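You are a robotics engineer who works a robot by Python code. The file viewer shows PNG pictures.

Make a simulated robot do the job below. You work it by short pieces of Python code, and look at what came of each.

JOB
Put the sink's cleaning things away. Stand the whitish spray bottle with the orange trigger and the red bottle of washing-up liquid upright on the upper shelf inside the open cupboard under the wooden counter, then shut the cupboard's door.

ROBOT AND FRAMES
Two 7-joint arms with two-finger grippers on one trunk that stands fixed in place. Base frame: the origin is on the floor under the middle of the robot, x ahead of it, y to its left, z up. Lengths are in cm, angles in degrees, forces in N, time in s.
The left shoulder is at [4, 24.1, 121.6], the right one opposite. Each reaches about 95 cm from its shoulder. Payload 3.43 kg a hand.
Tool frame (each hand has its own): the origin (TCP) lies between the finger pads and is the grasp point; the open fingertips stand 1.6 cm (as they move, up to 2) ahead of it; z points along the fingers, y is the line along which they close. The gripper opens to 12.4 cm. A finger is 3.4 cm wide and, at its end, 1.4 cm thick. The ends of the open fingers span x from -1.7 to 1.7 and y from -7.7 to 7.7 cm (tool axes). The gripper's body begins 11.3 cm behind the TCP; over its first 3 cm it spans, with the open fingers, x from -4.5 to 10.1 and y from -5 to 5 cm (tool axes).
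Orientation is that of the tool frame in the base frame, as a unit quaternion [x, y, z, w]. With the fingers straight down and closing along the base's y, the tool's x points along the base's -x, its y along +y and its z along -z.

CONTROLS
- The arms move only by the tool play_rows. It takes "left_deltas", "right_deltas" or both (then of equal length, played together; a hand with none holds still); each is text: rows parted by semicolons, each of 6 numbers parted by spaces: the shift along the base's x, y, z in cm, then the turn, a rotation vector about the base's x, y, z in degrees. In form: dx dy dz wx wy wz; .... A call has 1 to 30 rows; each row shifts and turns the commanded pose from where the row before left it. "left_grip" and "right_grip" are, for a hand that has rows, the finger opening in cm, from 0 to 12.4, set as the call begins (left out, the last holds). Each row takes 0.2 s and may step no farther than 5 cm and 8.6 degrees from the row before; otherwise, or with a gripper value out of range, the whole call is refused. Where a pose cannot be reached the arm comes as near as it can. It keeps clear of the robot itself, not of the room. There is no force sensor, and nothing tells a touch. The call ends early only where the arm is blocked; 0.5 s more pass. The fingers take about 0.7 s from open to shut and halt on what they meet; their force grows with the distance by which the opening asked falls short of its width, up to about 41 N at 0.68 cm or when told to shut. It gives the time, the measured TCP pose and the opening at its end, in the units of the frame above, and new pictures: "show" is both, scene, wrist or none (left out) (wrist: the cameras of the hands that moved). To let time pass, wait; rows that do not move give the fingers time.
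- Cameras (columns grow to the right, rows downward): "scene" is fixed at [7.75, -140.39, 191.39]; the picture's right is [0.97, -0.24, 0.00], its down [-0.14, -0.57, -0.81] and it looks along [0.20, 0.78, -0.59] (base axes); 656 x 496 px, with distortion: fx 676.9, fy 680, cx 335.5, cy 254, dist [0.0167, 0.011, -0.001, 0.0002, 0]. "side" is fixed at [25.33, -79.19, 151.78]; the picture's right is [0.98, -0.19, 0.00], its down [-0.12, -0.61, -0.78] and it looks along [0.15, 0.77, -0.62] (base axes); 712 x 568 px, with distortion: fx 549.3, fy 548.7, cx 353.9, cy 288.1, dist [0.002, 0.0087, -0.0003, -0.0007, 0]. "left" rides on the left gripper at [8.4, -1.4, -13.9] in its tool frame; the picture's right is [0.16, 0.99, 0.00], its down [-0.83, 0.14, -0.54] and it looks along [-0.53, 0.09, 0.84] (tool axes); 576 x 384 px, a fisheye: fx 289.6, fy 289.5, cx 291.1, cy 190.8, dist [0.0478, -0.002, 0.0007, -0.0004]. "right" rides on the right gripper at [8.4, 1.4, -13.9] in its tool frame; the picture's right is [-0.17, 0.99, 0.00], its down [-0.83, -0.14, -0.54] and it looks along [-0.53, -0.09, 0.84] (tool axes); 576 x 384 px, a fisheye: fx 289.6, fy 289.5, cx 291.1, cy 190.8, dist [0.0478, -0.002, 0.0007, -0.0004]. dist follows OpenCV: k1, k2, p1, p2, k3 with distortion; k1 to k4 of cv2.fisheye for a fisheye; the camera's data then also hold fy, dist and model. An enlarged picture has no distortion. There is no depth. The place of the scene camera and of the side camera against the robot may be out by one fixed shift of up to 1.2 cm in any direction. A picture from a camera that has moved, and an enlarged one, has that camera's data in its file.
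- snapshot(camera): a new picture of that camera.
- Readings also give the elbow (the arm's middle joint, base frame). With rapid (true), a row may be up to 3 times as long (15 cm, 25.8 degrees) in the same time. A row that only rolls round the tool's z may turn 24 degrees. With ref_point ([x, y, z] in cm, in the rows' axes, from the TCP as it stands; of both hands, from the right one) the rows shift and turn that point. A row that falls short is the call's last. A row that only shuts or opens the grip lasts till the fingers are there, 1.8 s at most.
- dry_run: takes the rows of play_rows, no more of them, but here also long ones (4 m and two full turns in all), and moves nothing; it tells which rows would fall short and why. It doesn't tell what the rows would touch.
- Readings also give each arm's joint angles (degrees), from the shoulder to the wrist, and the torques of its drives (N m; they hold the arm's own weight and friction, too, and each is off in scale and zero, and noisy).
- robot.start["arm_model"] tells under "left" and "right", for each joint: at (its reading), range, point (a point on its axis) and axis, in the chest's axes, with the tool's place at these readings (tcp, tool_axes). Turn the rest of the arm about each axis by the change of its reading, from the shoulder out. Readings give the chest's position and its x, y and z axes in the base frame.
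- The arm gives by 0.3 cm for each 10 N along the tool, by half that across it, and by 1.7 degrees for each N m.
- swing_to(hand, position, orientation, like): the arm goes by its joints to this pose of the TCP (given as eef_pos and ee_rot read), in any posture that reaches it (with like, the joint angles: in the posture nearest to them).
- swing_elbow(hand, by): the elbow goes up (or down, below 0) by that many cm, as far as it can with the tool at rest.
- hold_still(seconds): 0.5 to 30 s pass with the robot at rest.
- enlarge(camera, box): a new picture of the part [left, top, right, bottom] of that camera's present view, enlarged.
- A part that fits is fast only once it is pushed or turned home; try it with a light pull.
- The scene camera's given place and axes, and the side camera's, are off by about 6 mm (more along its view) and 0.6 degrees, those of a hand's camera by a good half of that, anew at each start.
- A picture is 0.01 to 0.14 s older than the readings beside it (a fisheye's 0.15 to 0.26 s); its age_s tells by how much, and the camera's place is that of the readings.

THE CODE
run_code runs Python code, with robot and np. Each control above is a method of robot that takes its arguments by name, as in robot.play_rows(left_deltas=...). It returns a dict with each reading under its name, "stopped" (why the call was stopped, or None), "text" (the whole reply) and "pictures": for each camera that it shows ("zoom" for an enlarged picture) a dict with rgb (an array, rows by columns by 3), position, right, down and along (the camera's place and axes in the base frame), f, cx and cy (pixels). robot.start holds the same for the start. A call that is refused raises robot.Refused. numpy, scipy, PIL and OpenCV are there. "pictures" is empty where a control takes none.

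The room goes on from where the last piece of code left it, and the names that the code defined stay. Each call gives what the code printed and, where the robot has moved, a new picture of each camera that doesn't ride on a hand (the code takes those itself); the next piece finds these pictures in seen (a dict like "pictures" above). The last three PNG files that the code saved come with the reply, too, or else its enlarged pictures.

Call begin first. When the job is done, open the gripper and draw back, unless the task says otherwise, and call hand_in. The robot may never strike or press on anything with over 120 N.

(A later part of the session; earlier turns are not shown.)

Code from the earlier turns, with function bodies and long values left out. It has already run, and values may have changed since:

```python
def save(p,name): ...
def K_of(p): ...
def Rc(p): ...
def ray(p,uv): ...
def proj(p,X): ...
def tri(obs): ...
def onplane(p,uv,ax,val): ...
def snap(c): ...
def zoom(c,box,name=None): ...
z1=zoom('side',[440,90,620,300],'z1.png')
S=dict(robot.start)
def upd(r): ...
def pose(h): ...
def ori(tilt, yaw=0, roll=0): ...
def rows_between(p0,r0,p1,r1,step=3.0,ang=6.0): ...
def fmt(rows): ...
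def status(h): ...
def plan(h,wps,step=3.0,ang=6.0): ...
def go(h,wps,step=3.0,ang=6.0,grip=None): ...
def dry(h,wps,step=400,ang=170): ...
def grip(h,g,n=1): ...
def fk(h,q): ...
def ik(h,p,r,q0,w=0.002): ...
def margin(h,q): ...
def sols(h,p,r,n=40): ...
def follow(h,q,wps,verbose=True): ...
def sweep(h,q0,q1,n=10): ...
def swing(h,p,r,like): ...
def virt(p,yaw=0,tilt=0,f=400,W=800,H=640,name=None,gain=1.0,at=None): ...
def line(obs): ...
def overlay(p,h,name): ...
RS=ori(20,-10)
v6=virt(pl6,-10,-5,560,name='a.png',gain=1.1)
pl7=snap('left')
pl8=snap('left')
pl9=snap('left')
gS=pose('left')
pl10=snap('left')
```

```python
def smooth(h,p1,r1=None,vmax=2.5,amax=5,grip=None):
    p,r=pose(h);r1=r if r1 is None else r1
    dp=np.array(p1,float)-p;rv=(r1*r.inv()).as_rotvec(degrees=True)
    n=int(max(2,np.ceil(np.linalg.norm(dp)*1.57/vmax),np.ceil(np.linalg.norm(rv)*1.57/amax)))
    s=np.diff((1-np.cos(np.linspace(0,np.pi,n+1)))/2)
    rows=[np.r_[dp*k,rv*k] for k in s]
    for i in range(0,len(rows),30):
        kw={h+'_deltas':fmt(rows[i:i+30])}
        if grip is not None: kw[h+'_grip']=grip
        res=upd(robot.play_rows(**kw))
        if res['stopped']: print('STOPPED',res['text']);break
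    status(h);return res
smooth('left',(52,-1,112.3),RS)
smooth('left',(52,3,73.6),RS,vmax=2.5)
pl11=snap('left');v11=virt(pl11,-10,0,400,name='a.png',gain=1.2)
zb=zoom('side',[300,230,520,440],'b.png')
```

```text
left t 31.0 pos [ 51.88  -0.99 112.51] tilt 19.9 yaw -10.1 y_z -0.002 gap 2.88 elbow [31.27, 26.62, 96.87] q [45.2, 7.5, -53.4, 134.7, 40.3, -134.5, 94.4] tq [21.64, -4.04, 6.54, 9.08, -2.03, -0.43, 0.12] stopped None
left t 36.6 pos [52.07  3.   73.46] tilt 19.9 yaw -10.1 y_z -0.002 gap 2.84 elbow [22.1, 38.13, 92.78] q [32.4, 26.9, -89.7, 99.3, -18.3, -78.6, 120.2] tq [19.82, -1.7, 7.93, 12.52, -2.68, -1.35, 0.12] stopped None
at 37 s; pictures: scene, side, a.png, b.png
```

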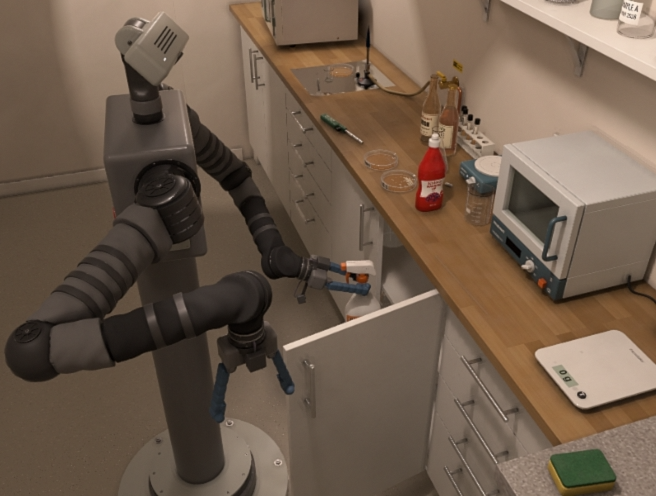

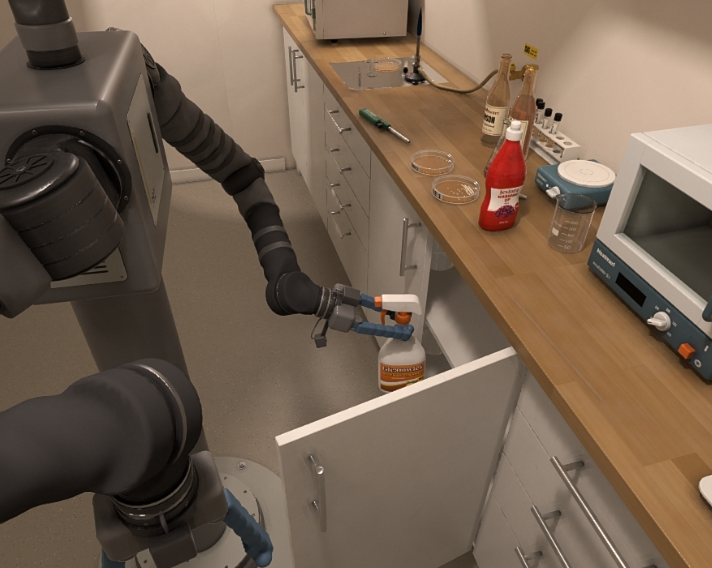

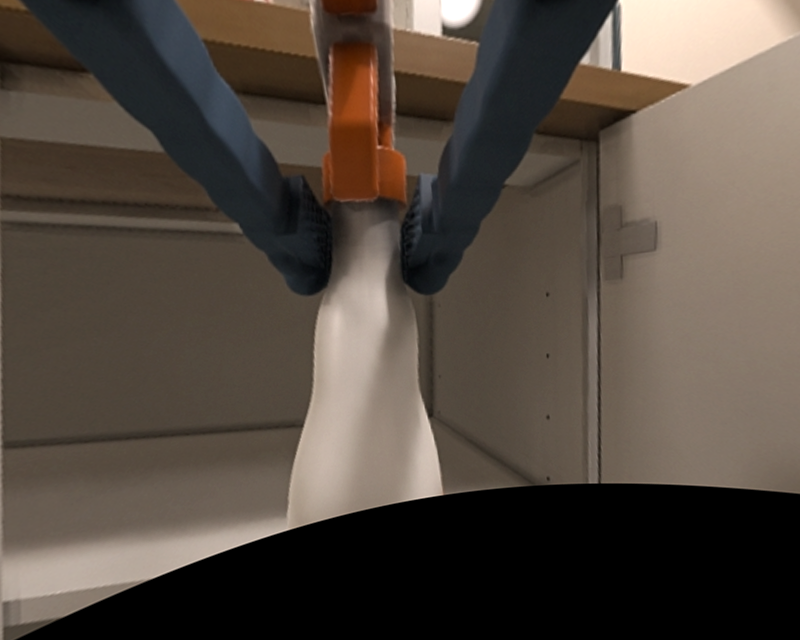

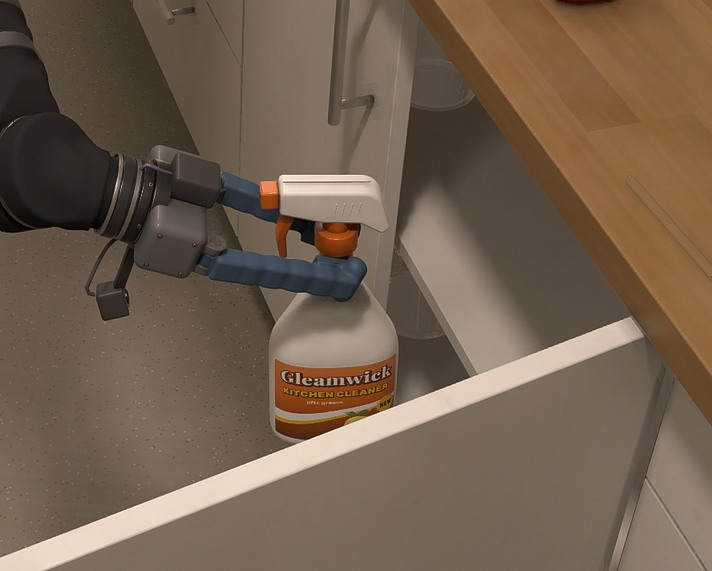

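```python
print('tub on shelf',onplane(zb,(440,100),2,51.7),'shelf edge',onplane(zb,(399,236),2,51.7),onplane(zb,(478,374),2,51.7))
smooth('left',(67,3,73.8),RS,vmax=1.8)
pl12=snap('left');v12=virt(pl12,-10,0,400,name='a.png',gain=1.2)
zb=zoom('side',[320,230,540,440],'b.png')
```

```text
tub on shelf [77.43 50.72 51.7 ] shelf edge [66.1  29.03 51.7 ] [67.71  9.28 51.7 ]
left t 39.7 pos [66.8   2.84 73.93] tilt 19.9 yaw -10.1 y_z -0.001 gap 2.84 elbow [29.19, 33.1, 96.37] q [45.4, 19.3, -89.4, 76.5, -15.3, -59.6, 118.6] tq [26.85, -1.18, 9.45, 9.61, -2.11, -1.29, 0.08] stopped None
at 40 s; pictures: scene, side, a.png, b.png
```

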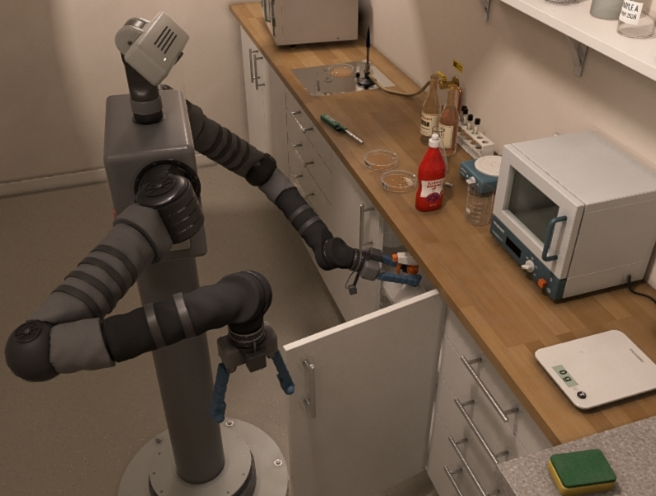

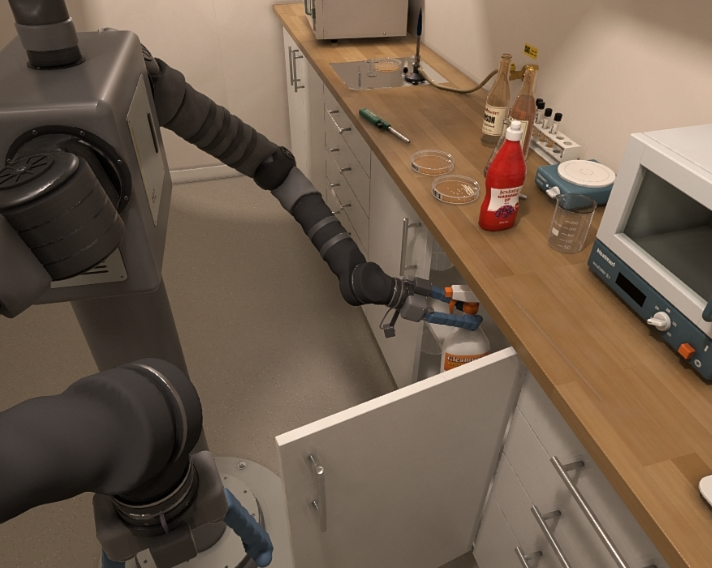

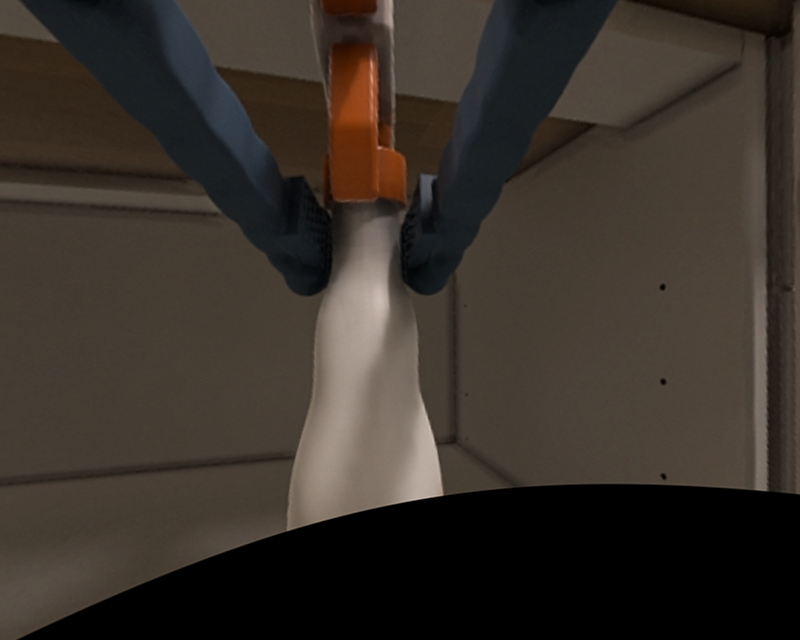

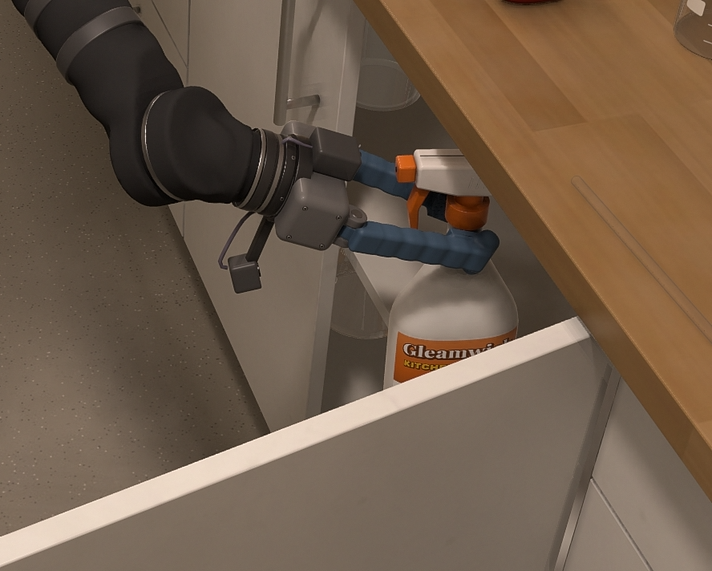

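```python
w=[((78,2.5,72.7),RS),((78,2.5,70.5),RS)]
r=dry('left',w)
follow('left',S['left_joint angles'],w)
if 'every row' in r['text']:
    smooth('left',(78,2.5,72.7),RS,vmax=1.5)
    pl13=snap('left');v13=virt(pl13,-10,0,400,name='a.png',gain=1.5)
    zb=zoom('side',[320,230,540,440],'b.png')
```

```text
every row is in reach
[78.  2. 73.] [ 52.   4. -92.  41. -25. -38. 126.] err 0.00 margin 27 elbow [33. 24. 99.] wrist [55.  7. 81.]
[78.  2. 70.] [ 51.   0. -94.  32. -32. -34. 134.] err 0.00 margin 23 elbow [33. 21. 98.] wrist [55.  7. 79.]
left t 42.5 pos [78.25  2.57 72.73] tilt 19.9 yaw -10.1 y_z -0.002 gap 2.84 elbow [33.04, 23.8, 99.03] q [52.5, 4.4, -92.2, 40.6, -25.5, -36.8, 126.0] tq [32.3, -3.87, 7.03, 6.0, -1.46, -1.55, 0.08] stopped None
at 42 s; pictures: scene, side, a.png, b.png
```

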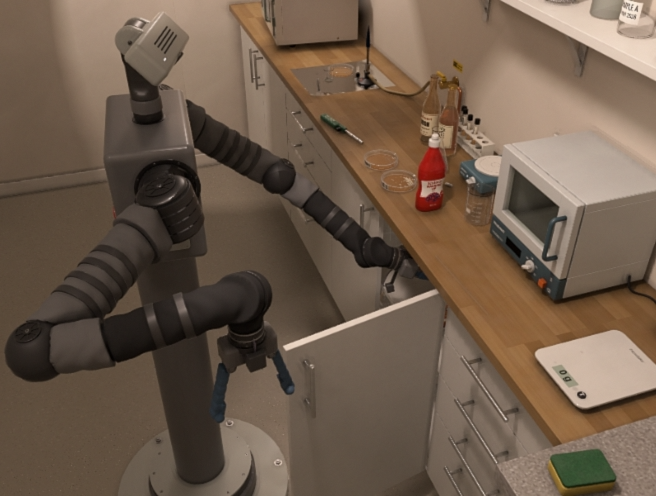

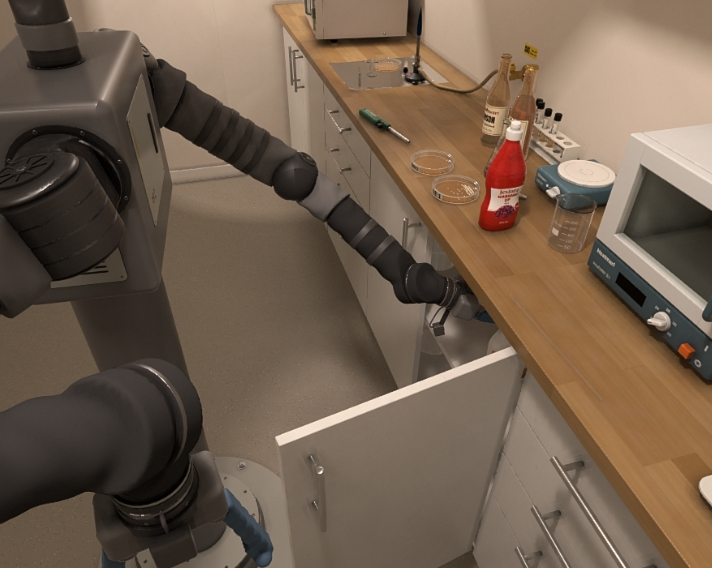

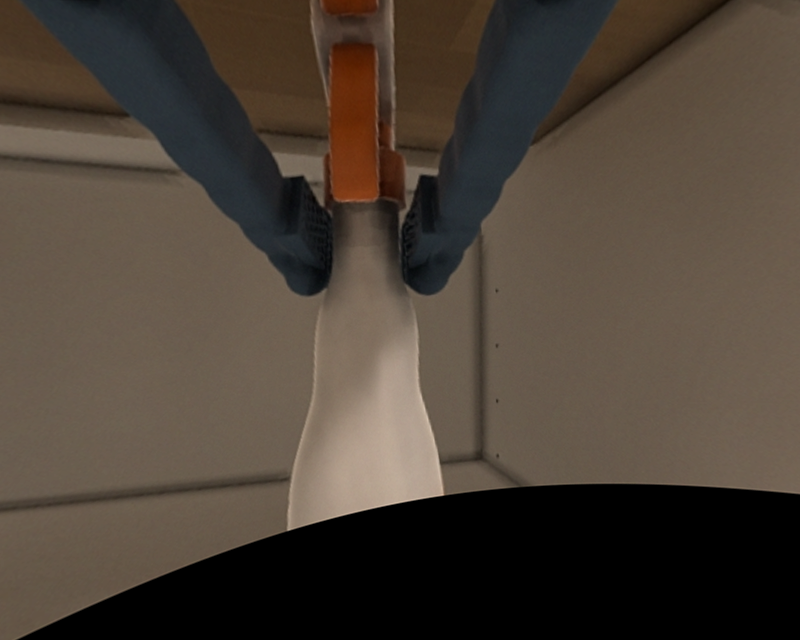

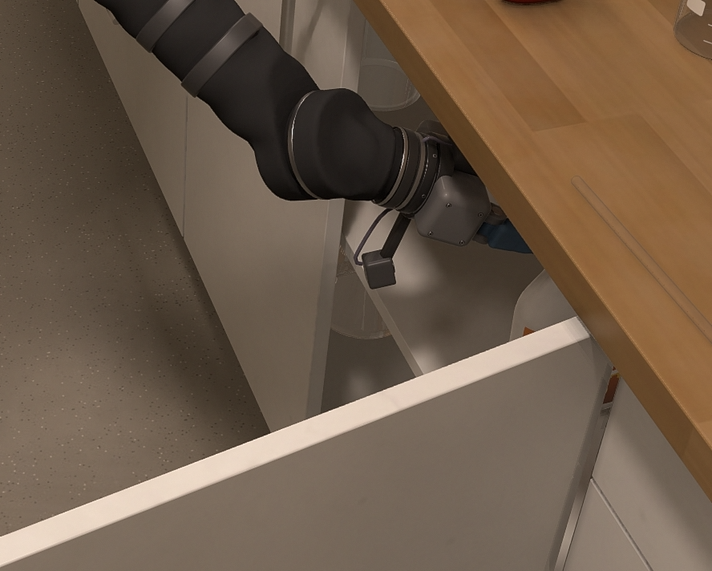

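```python
def step(h,d,w=(0,0,0)):
    r=upd(robot.play_rows(**{h+'_deltas':fmt([np.r_[d,w],np.zeros(6)])}))
    print(S[h+'_eef_pos'],S[h+'_joint torques'],S[h+'_finger_gap'],r['stopped']);return r
base=None
for i in range(7):
    step('left',(0,0,-0.35))
    tq=np.array(S['left_joint torques'])
    if base is None: base=tq
    elif tq[0]<base[0]-4.0: break
```

```text
[78.21, 2.72, 72.41] [31.93, -3.46, 6.12, 6.4, -1.37, -1.63, 0.11] 2.84 None
[78.17, 2.68, 71.89] [31.99, -3.95, 6.24, 6.59, -1.33, -1.79, 0.11] 2.84 None
[78.16, 2.58, 71.52] [31.48, -4.29, 5.62, 5.98, -1.36, -1.69, 0.12] 2.84 None
[78.4, 2.61, 71.48] [25.97, -3.21, 4.58, 5.1, -0.83, -1.17, 0.18] 2.84 None
at 45 s; pictures: scene, side
```

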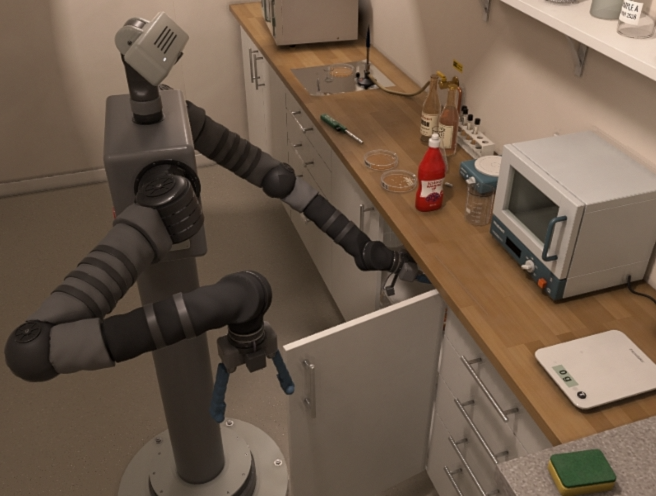

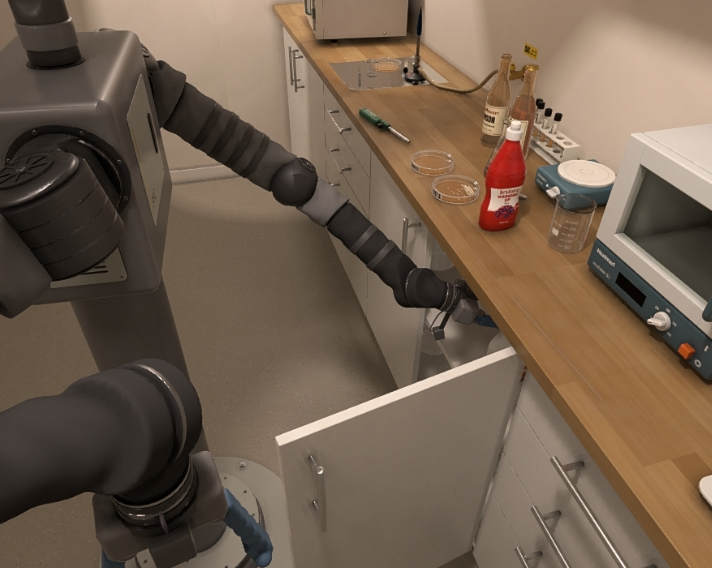

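```python
grip('left',3.6,3)
grip('left',8.5,3)
pa=snap('left');virt(pa,-10,0,400,name='a.png',gain=1.5)
p,_=pose('left')
d=np.array([np.cos(np.radians(-10)),np.sin(np.radians(-10)),0])
smooth('left',p-d*12,RS,vmax=1.5)
pa=snap('left');virt(pa,-10,0,400,name='b.png',gain=1.5)
smooth('left',(52,7,70),ori(35,-5),vmax=2.5)
pl14=snap('left');v14=virt(pl14,-5,10,500,name='c.png',gain=1.3)
```

```text
left t 45.8 pos [78.21  2.65 71.41] tilt 19.8 yaw -10.2 y_z -0.002 gap 3.62 elbow [32.6, 22.12, 98.56] q [51.5, 1.6, -92.5, 34.4, -31.3, -34.4, 131.0] tq [25.04, -2.86, 3.79, 5.38, -0.58, -0.81, 0.16] stopped None
left t 47.3 pos [78.22  2.65 71.41] tilt 19.8 yaw -10.2 y_z -0.002 gap 8.49 elbow [32.6, 22.12, 98.56] q [51.5, 1.6, -92.5, 34.4, -31.3, -34.4, 131.0] tq [24.98, -2.47, 3.88, 5.72, -0.57, -0.85, 0.15] stopped None
left t 50.3 pos [66.43  4.71 71.38] tilt 19.9 yaw -10.0 y_z -0.000 gap 8.49 elbow [28.27, 33.66, 95.72] q [43.5, 20.0, -90.0, 73.7, -20.1, -57.3, 122.2] tq [20.7, 0.13, 6.35, 8.15, -0.93, -0.78, 0.18] stopped None
left t 52.7 pos [52.    6.9  70.07] tilt 35.4 yaw -5.0 y_z 0.003 gap 8.49 elbow [23.13, 39.24, 94.09] q [34.3, 29.2, -86.8, 101.2, 3.1, -80.6, 113.4] tq [15.56, 1.84, 6.16, 10.08, -0.89, -0.62, 0.18] stopped None
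at 53 s; pictures: scene, side, a.png, b.png, c.png
```

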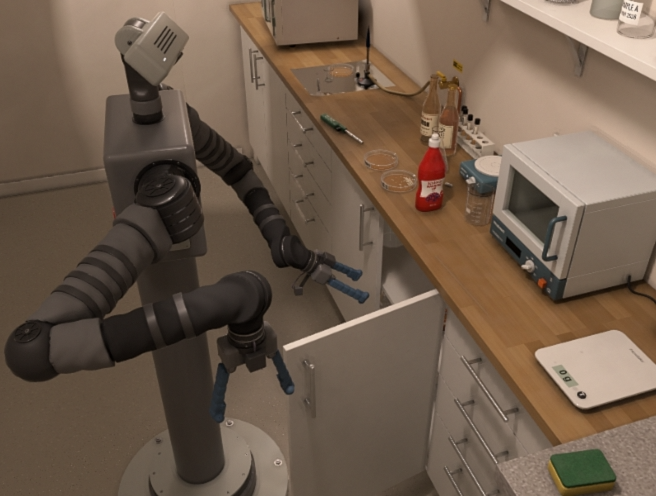

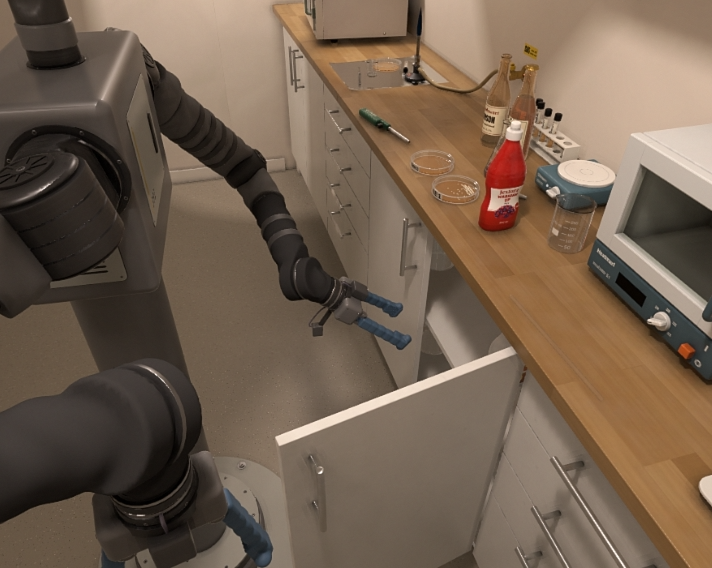

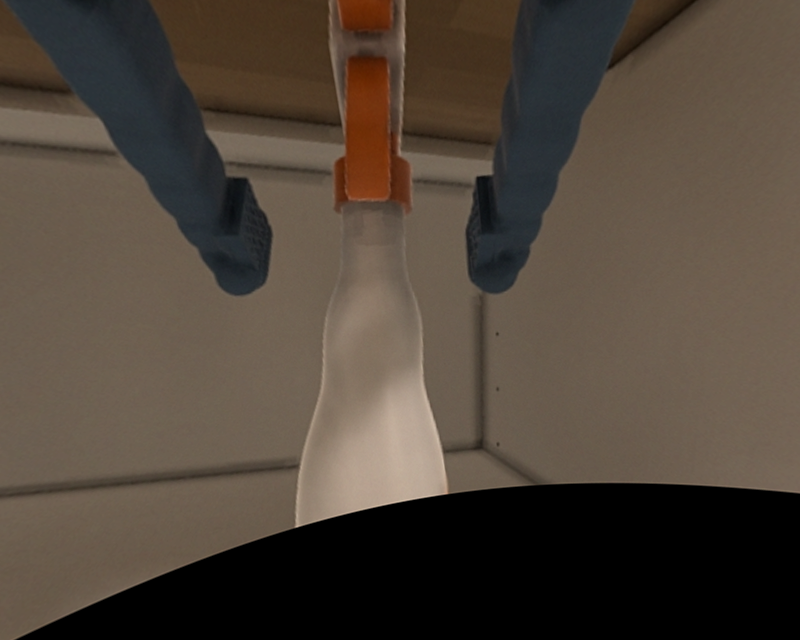

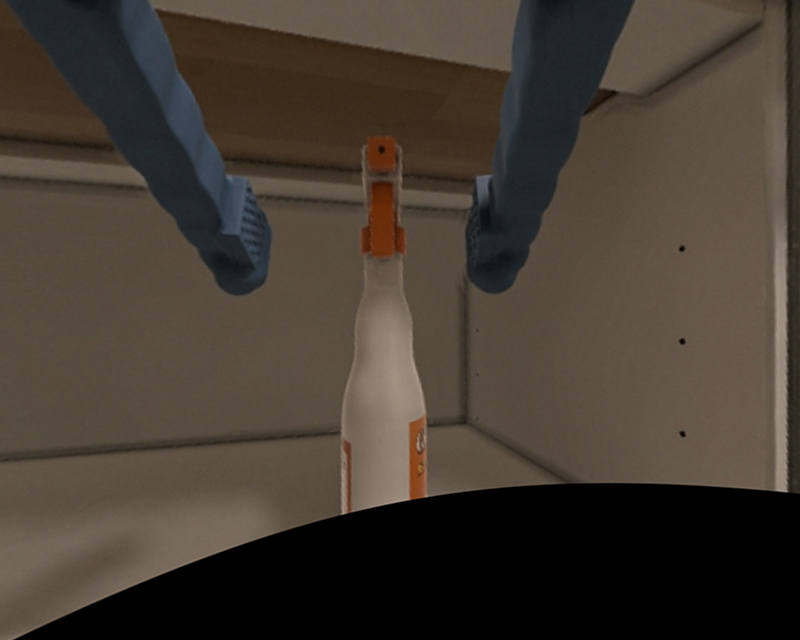

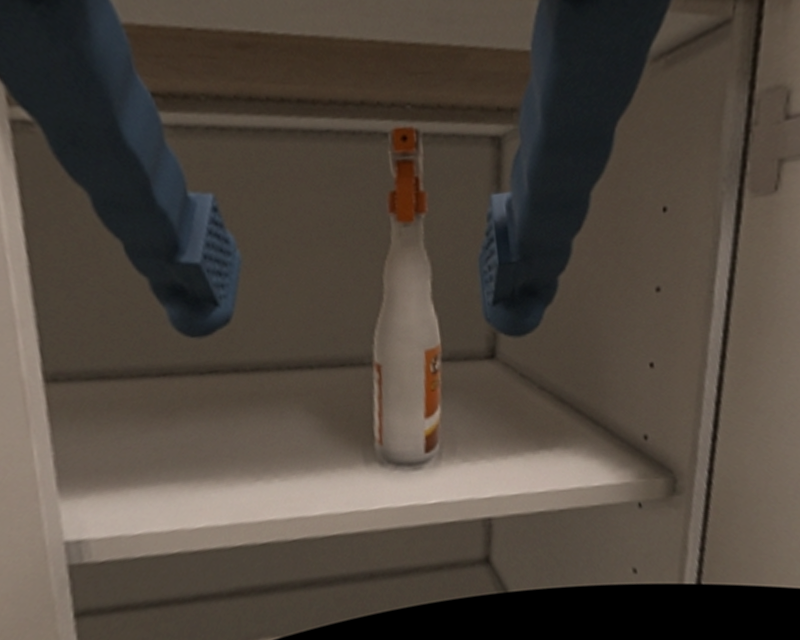

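```python
print('spray foot on shelf',onplane(v14,(408,464),2,51.9),'edge',onplane(v14,(400,507),2,51.9),onplane(v14,(150,533),2,51.9))
RR=ori(30,3)
w=[((53,11,101.8),RR),((62,11.4,101.8),RR),((73.3,12,101.8),RR),((73.3,12,104.5),RR),((53,12,104.5),RR),((53,14,66.5),RR),((75.5,14.5,66),RR),((75.5,14.5,63),RR)]
dry('left',w)
go('left',w[:2],grip=9.5)
pl15=snap('left');v15=virt(pl15,3,0,560,name='a.png',gain=1.1)
zb=zoom('side',[420,100,600,260],'b.png')
```

```text
spray foot on shelf [74.73  2.79 51.9 ] edge [68.15  4.04 51.9 ] [66.47 20.44 51.9 ]
every row is in reach
left t 56.1 pos [ 61.94  11.23 101.53] tilt 30.1 yaw 3.5 y_z 0.006 gap 9.5 elbow [30.67, 39.14, 101.38] q [49.8, 28.6, -57.7, 120.6, 42.4, -114.6, 101.2] tq [21.37, 1.3, 6.82, 7.74, -1.07, -0.34, 0.08] stopped None
at 56 s; pictures: scene, side, a.png, b.png
```

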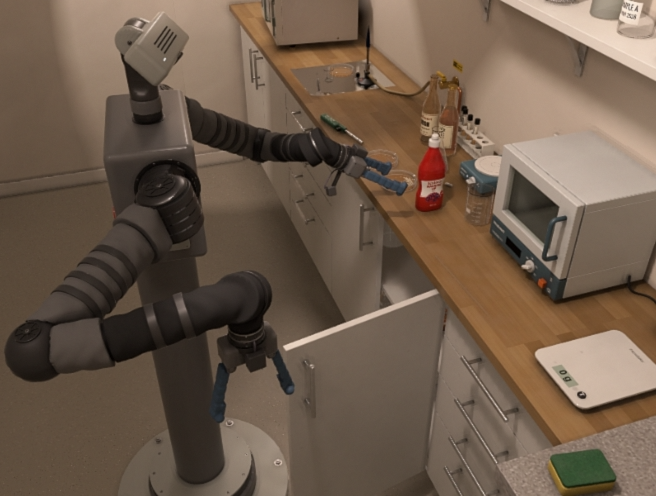

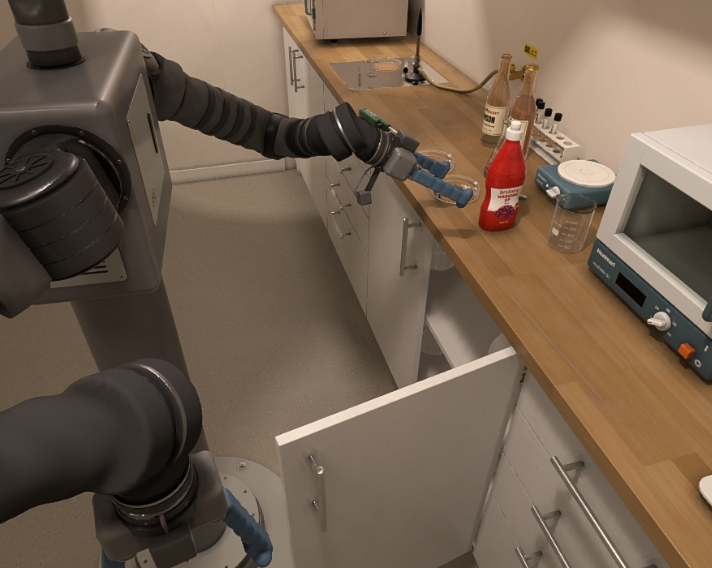

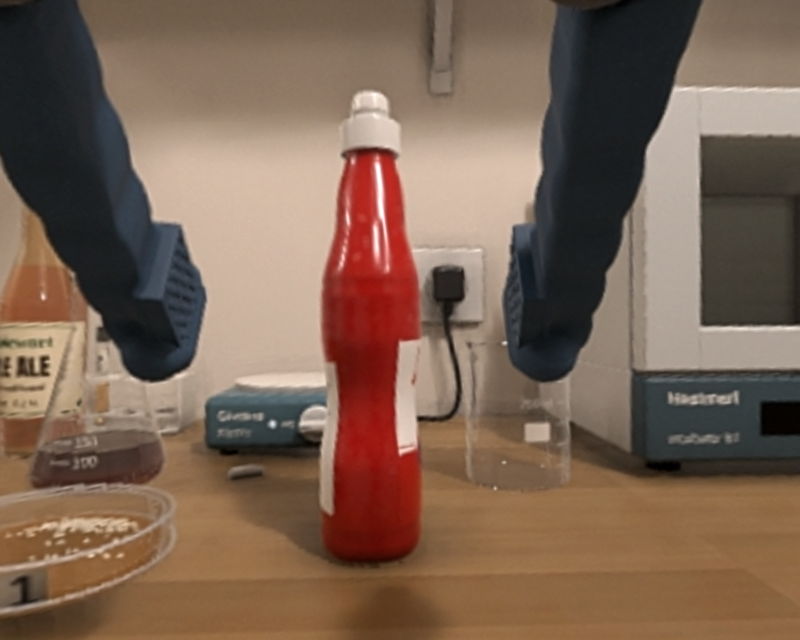

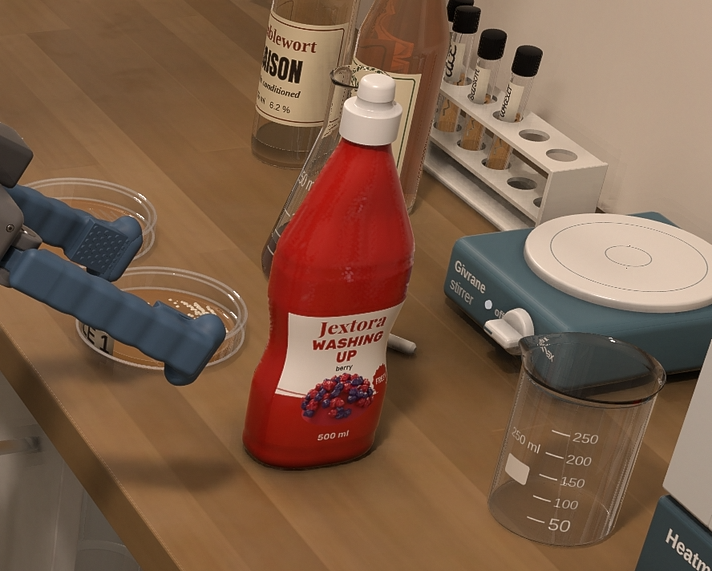

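```python
print('cap',tri([(v15,(371,92)),(zb,(377,82))]),tri([(v15,(371,137)),(zb,(370,119))]))
a=onplane(zb,(289,314),2,100.3);b=onplane(zb,(407,303),2,100.3);print(a,b,np.degrees(np.arctan2(b[1]-a[1],b[0]-a[0])))
print(tri([(v15,(399,341)),(zb,(289,314))]))
for n,uv in dict(bL=(322,305),bR=(420,305),top=(370,275),bot=(370,350)).items(): print(n,onplane(v15,uv,0,73.3))
print('beaker',onplane(zb,(553,505),2,90))
```

```text
cap (array([ 73.24,  11.94, 112.63]), [0.25, 0.25]) (array([ 73.3 ,  11.99, 110.52]), [0.34, 0.34])
[ 69.95  11.   100.3 ] [ 76.89  10.99 100.3 ] -0.08255870296764752
(array([ 69.65,  10.31, 100.49]), [0.18, 0.18])
bL [ 73.3   14.23 101.97]
bR [ 73.3    9.4  101.96]
top [ 73.3   11.85 103.44]
bot [73.3  11.85 99.76]
beaker [85.    4.63 90.  ]
at 56 s; pictures: none, as the robot has not moved
```

```python
RR=ori(30,0)
smooth('left',(64,11.85,101.9),RR,vmax=1.5)
smooth('left',(73.3,11.85,101.9),RR,vmax=1.5)
grip('left',6.2,2)
pl16=snap('left');v16=virt(pl16,0,0,500,name='a.png',gain=1.1)
zb=zoom('side',[420,100,600,260],'b.png')
```

```text
left t 57.3 pos [ 64.15  12.06 101.9 ] tilt 29.7 yaw -0.5 y_z -0.010 gap 9.5 elbow [30.42, 41.33, 102.53] q [51.6, 31.7, -57.5, 118.5, 41.8, -104.6, 95.2] tq [20.59, 2.16, 8.21, 7.41, -1.03, -0.22, 0.06] stopped None
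left t 59.7 pos [ 73.07  11.89 102.04] tilt 30.2 yaw 0.1 y_z 0.002 gap 9.5 elbow [33.77, 38.51, 105.34] q [58.3, 27.0, -58.7, 99.5, 39.4, -90.0, 84.9] tq [24.67, 0.79, 8.24, 7.3, -0.91, -0.11, 0.09] stopped None
left t 60.6 pos [ 73.08  11.88 102.05] tilt 30.2 yaw 0.1 y_z 0.002 gap 6.22 elbow [33.77, 38.51, 105.34] q [58.3, 27.0, -58.7, 99.5, 39.4, -90.0, 84.9] tq [24.9, 1.0, 8.69, 7.66, -0.84, -0.24, 0.14] stopped None
at 61 s; pictures: scene, side, a.png, b.png
```

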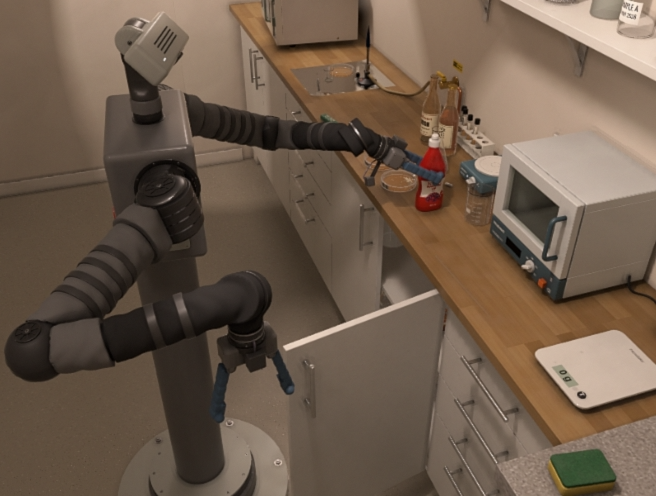

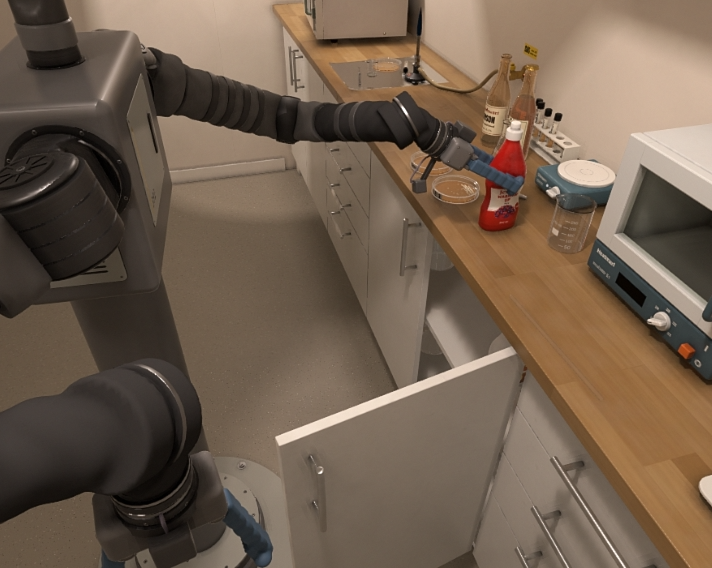

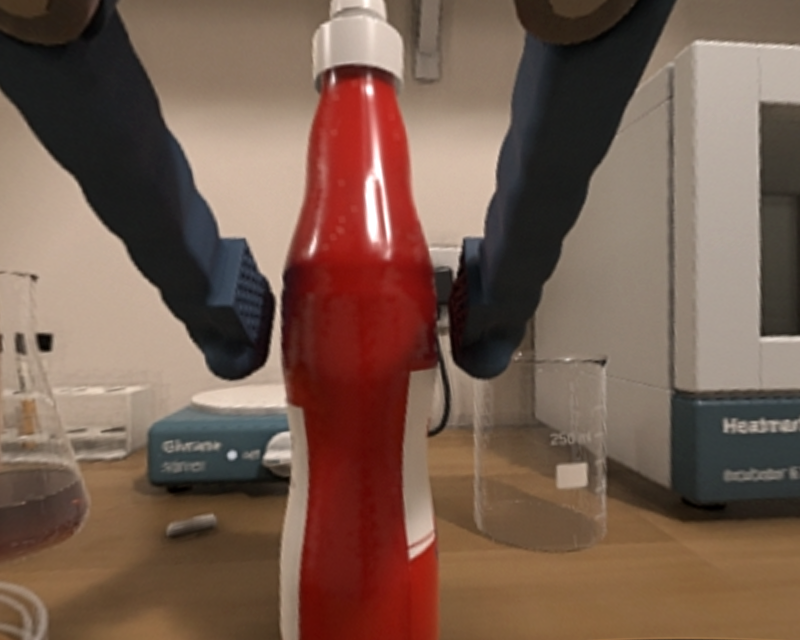

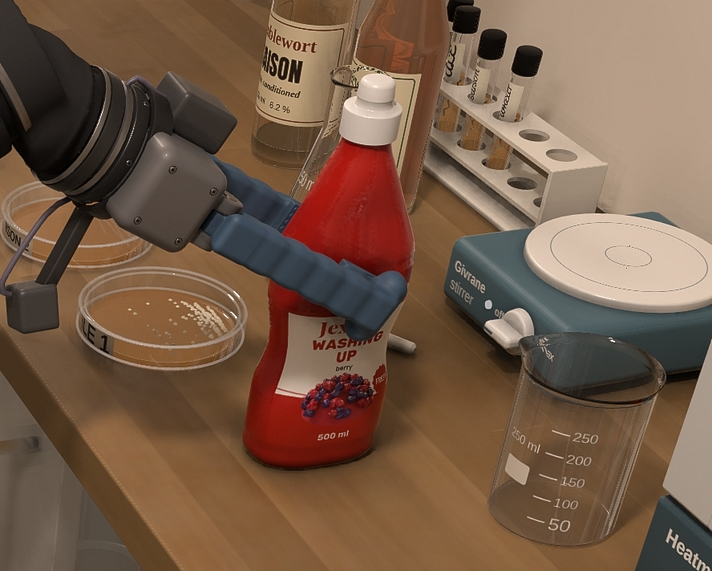

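```python
smooth('left',(73.45,11.9,101.85),RR)
grip('left',4.3,3)
gR=pose('left')
pa=snap('left');virt(pa,0,0,500,name='a.png',gain=1.1)
```

```text
left t 61.4 pos [ 73.42  11.89 101.77] tilt 30.2 yaw 0.0 y_z 0.000 gap 6.22 elbow [33.52, 38.27, 105.21] q [58.4, 26.9, -58.7, 98.7, 39.1, -89.2, 84.5] tq [24.93, 0.94, 8.13, 7.16, -0.92, -0.11, 0.05] stopped None
left t 62.3 pos [ 73.43  11.91 101.76] tilt 30.2 yaw 0.0 y_z 0.000 gap 4.99 elbow [33.52, 38.27, 105.21] q [58.4, 26.9, -58.7, 98.7, 39.0, -89.1, 84.5] tq [24.68, 1.35, 8.39, 7.84, -0.85, -0.09, 0.15] stopped None
at 62 s; pictures: scene, side, a.png
```

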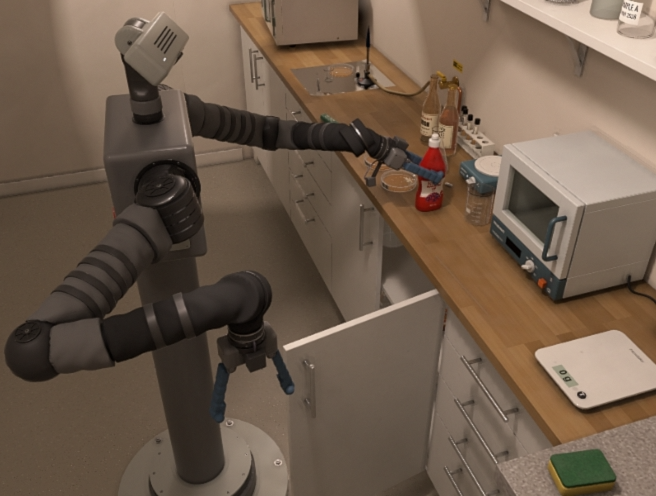

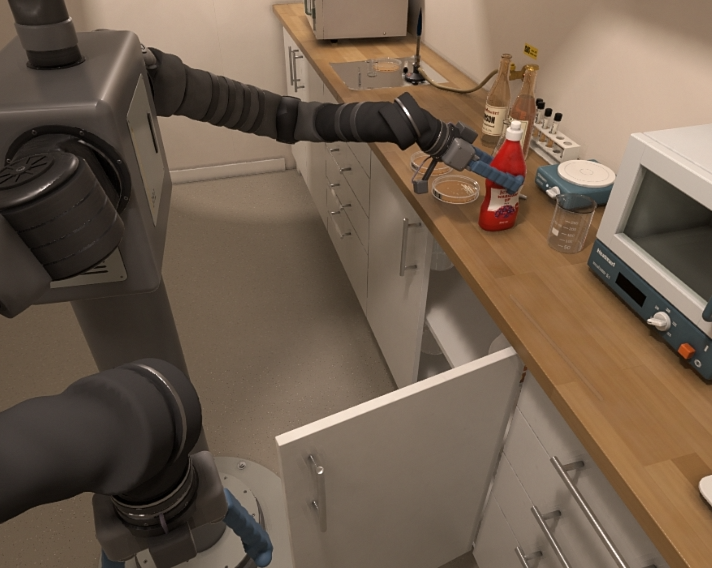

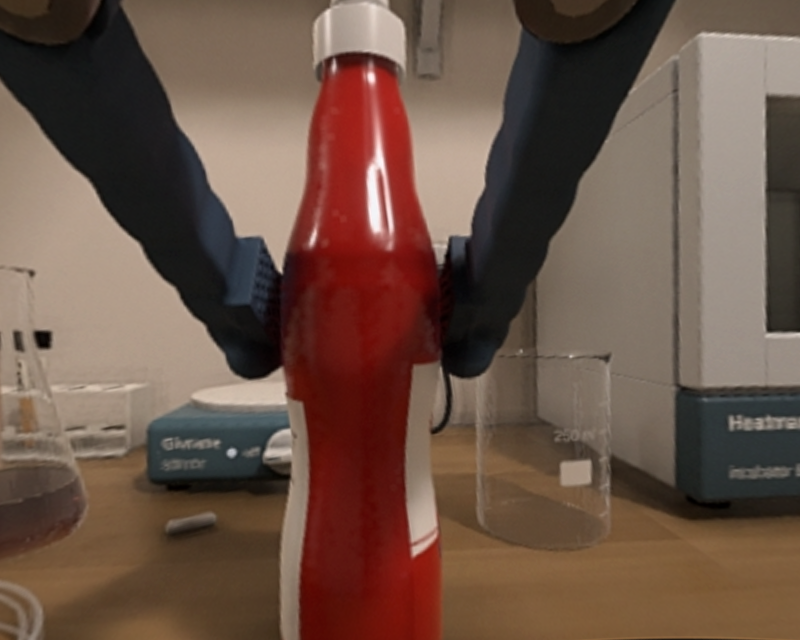

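```python
smooth('left',gR[0]+[0,0,3],RR,vmax=0.9)
pa=snap('left');virt(pa,0,0,500,name='a.png',gain=1.1)
zb=zoom('side',[420,100,600,260],'b.png')
```

```text
left t 63.8 pos [ 73.39  11.95 104.74] tilt 29.9 yaw -0.3 y_z -0.002 gap 4.99 elbow [34.37, 38.32, 106.3] q [60.8, 26.8, -57.7, 99.8, 42.5, -92.2, 84.6] tq [29.13, 0.54, 10.73, 8.61, -1.73, -0.11, 0.13] stopped None
at 64 s; pictures: scene, side, a.png, b.png
```

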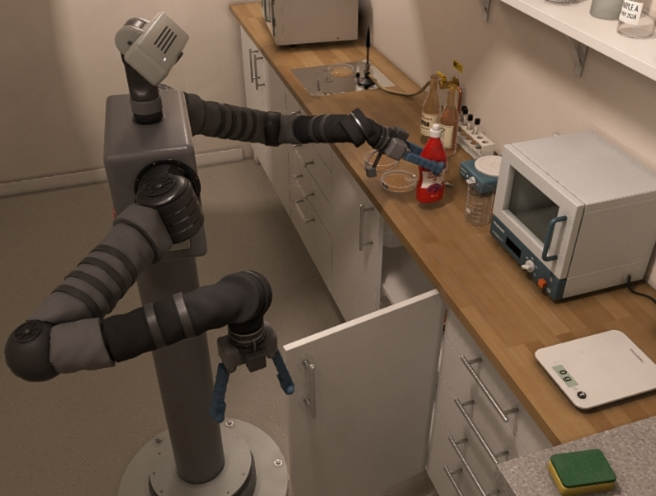

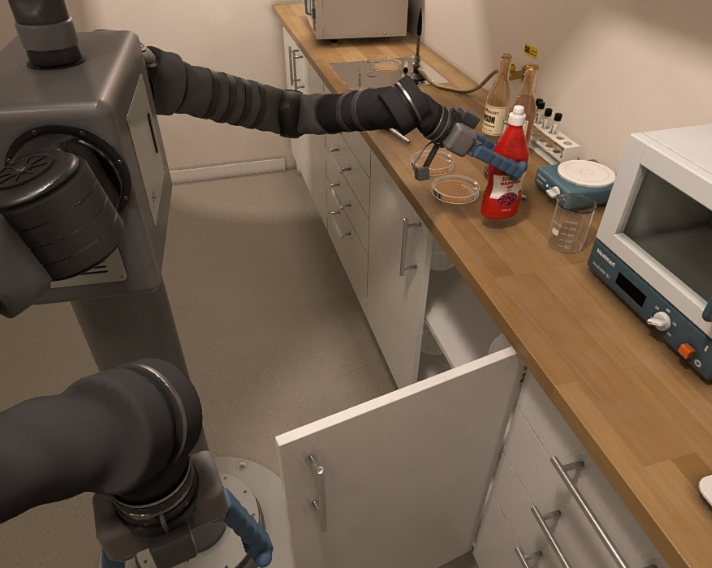

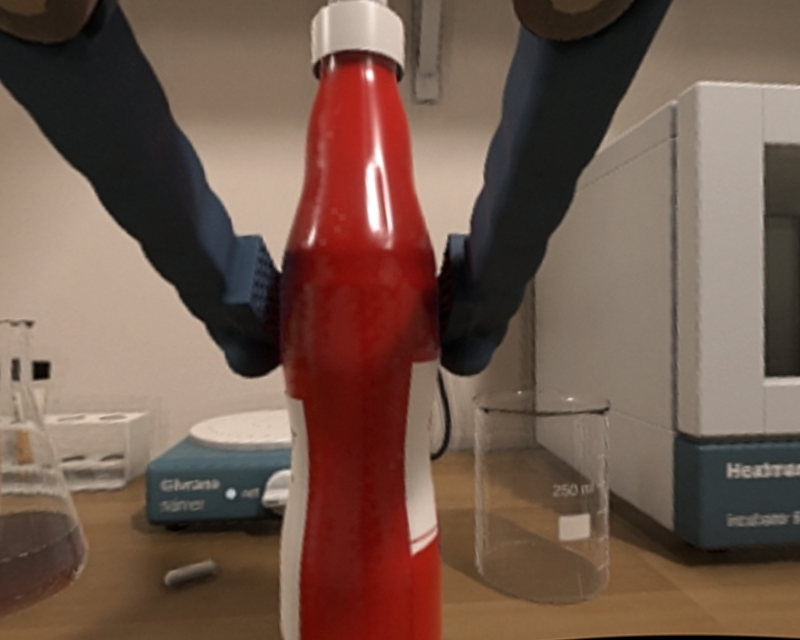

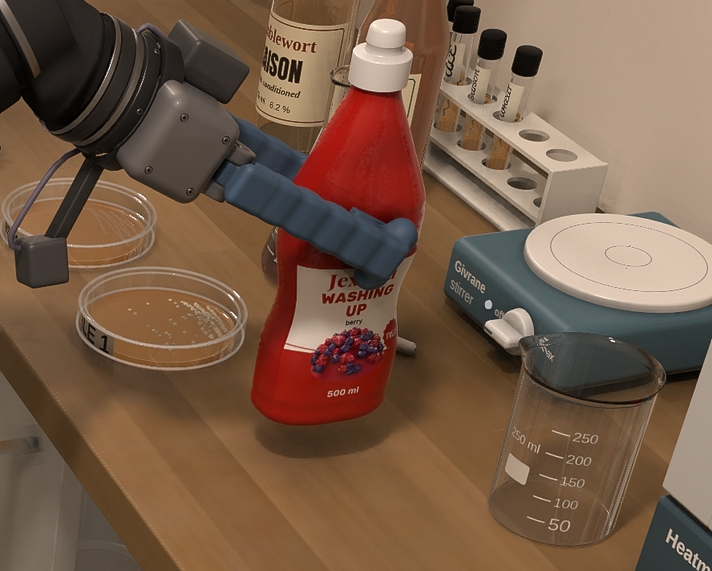

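```python
RR=ori(30.2,0)
smooth('left',(53,12.5,104.8),RR)
smooth('left',(53,14.5,66.7),RR)
pa=snap('left');virt(pa,0,10,400,name='a.png',gain=1.3)
zb=zoom('side',[290,220,510,430],'b.png')
w=[((75.5,14.5,66),RR),((75.5,14.5,63),RR)]
dry('left',w);follow('left',S['left_joint angles'],w)
```

```text
left t 66.8 pos [ 53.05  12.35 104.8 ] tilt 30.0 yaw 0.2 y_z 0.004 gap 4.99 elbow [28.86, 41.22, 100.5] q [46.5, 31.6, -54.4, 138.7, 55.2, -133.0, 110.5] tq [19.59, 0.63, 8.09, 8.1, -1.73, -0.92, 0.16] stopped None
left t 72.1 pos [53.08 14.69 66.76] tilt 30.4 yaw 0.3 y_z 0.006 gap 4.99 elbow [20.47, 42.08, 94.23] q [30.5, 34.2, -86.0, 95.4, -9.6, -74.6, 121.8] tq [17.63, 3.0, 7.0, 11.16, -1.93, -1.05, 0.17] stopped None
every row is in reach
[76. 14. 66.] [ 49.  13. -89.  45. -10. -39. 116.] err 0.00 margin 36 elbow [32. 29. 98.] wrist [54. 15. 78.]
[76. 14. 63.] [ 48.   7. -91.  32. -19. -32. 124.] err 0.00 margin 30 elbow [31. 26. 97.] wrist [54. 15. 75.]
at 72 s; pictures: scene, side, a.png, b.png
```

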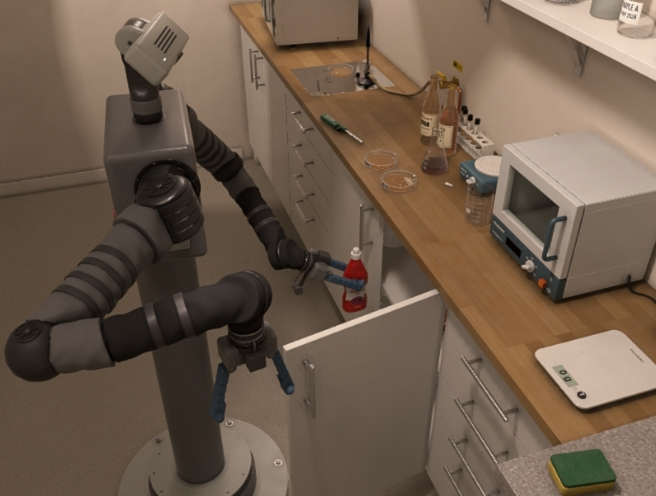

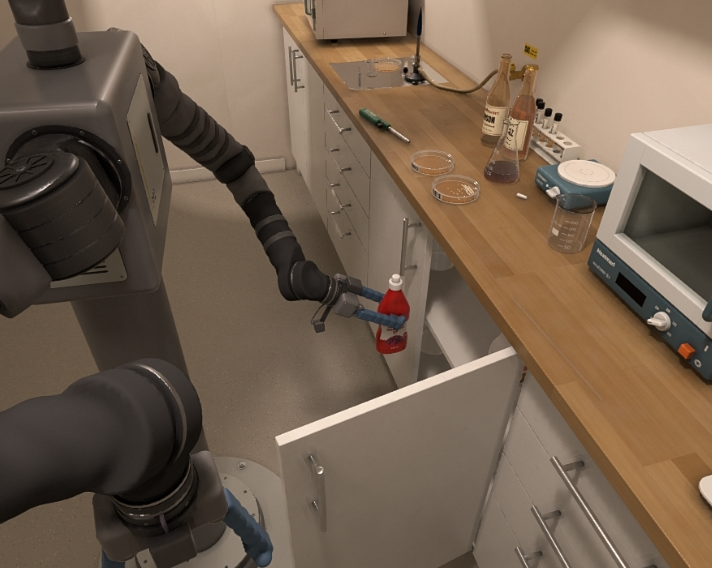

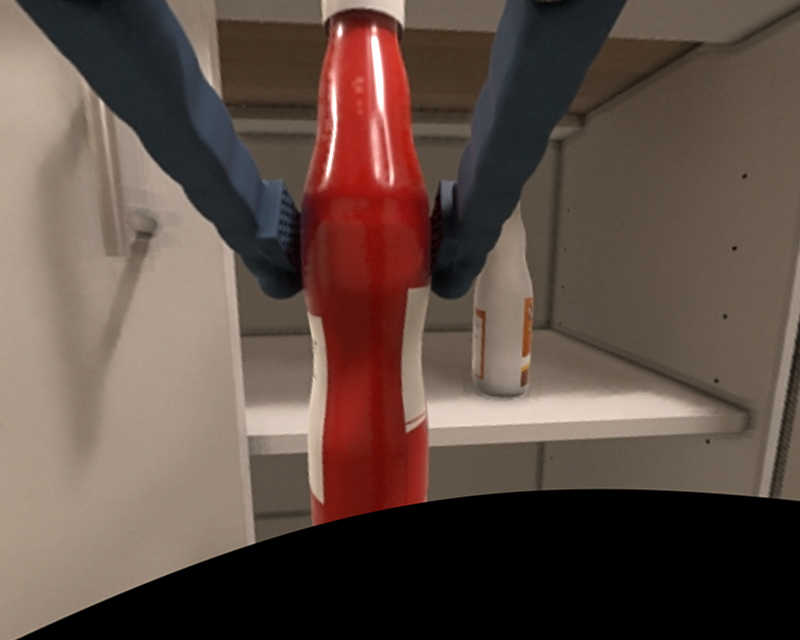

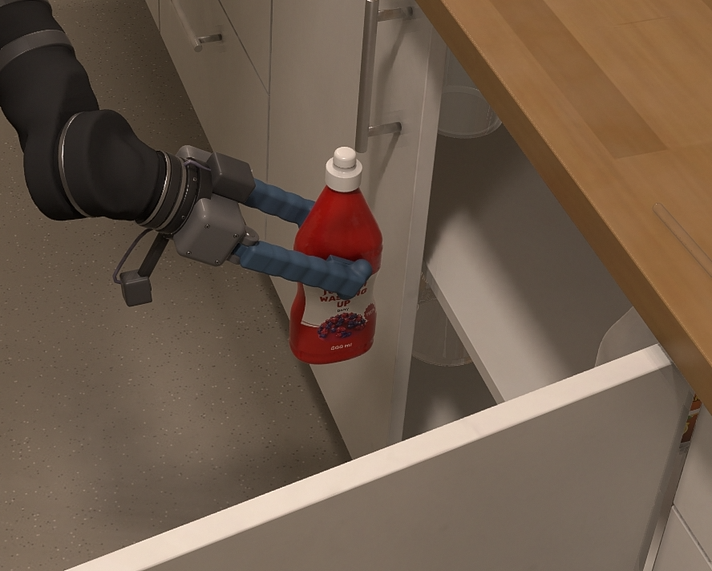

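```python
smooth('left',(75.8,14.5,65.3),RR,vmax=1.8)
pa=snap('left');virt(pa,0,10,400,name='a.png',gain=1.5)
base=None
for i in range(7):
    step('left',(0,0,-0.3))
    tq=np.array(S['left_joint torques'])
    if base is None: base=tq
    elif tq[0]<base[0]-2.8: break
pa=snap('left');virt(pa,0,10,400,name='b.png',gain=1.5)
zb=zoom('side',[340,220,540,400],'c.png')
```

```text
left t 76.4 pos [75.92 14.61 65.38] tilt 30.0 yaw -0.0 y_z -0.006 gap 4.99 elbow [31.25, 28.04, 97.22] q [48.5, 11.0, -88.3, 40.1, -13.3, -35.5, 117.2] tq [27.86, -1.01, 5.51, 6.17, -1.17, -1.12, 0.21] stopped None
[75.74, 14.37, 65.12] [28.23, -1.01, 5.53, 5.45, -1.07, -1.01, 0.16] 4.99 None
[75.84, 14.4, 64.71] [27.77, -1.04, 5.6, 5.84, -1.14, -1.04, 0.17] 4.99 None
[75.81, 14.44, 64.43] [28.38, -0.63, 5.03, 6.26, -1.17, -1.06, 0.15] 4.99 None
[75.84, 14.47, 64.07] [27.97, -1.17, 4.84, 5.65, -1.09, -1.06, 0.18] 4.99 None
[75.83, 14.45, 63.75] [28.12, -1.48, 4.37, 5.62, -1.05, -1.03, 0.17] 4.99 None
[75.97, 14.42, 63.56] [24.21, -1.03, 3.59, 4.96, -0.64, -0.76, 0.25] 4.99 None
at 80 s; pictures: scene, side, a.png, b.png, c.png
```

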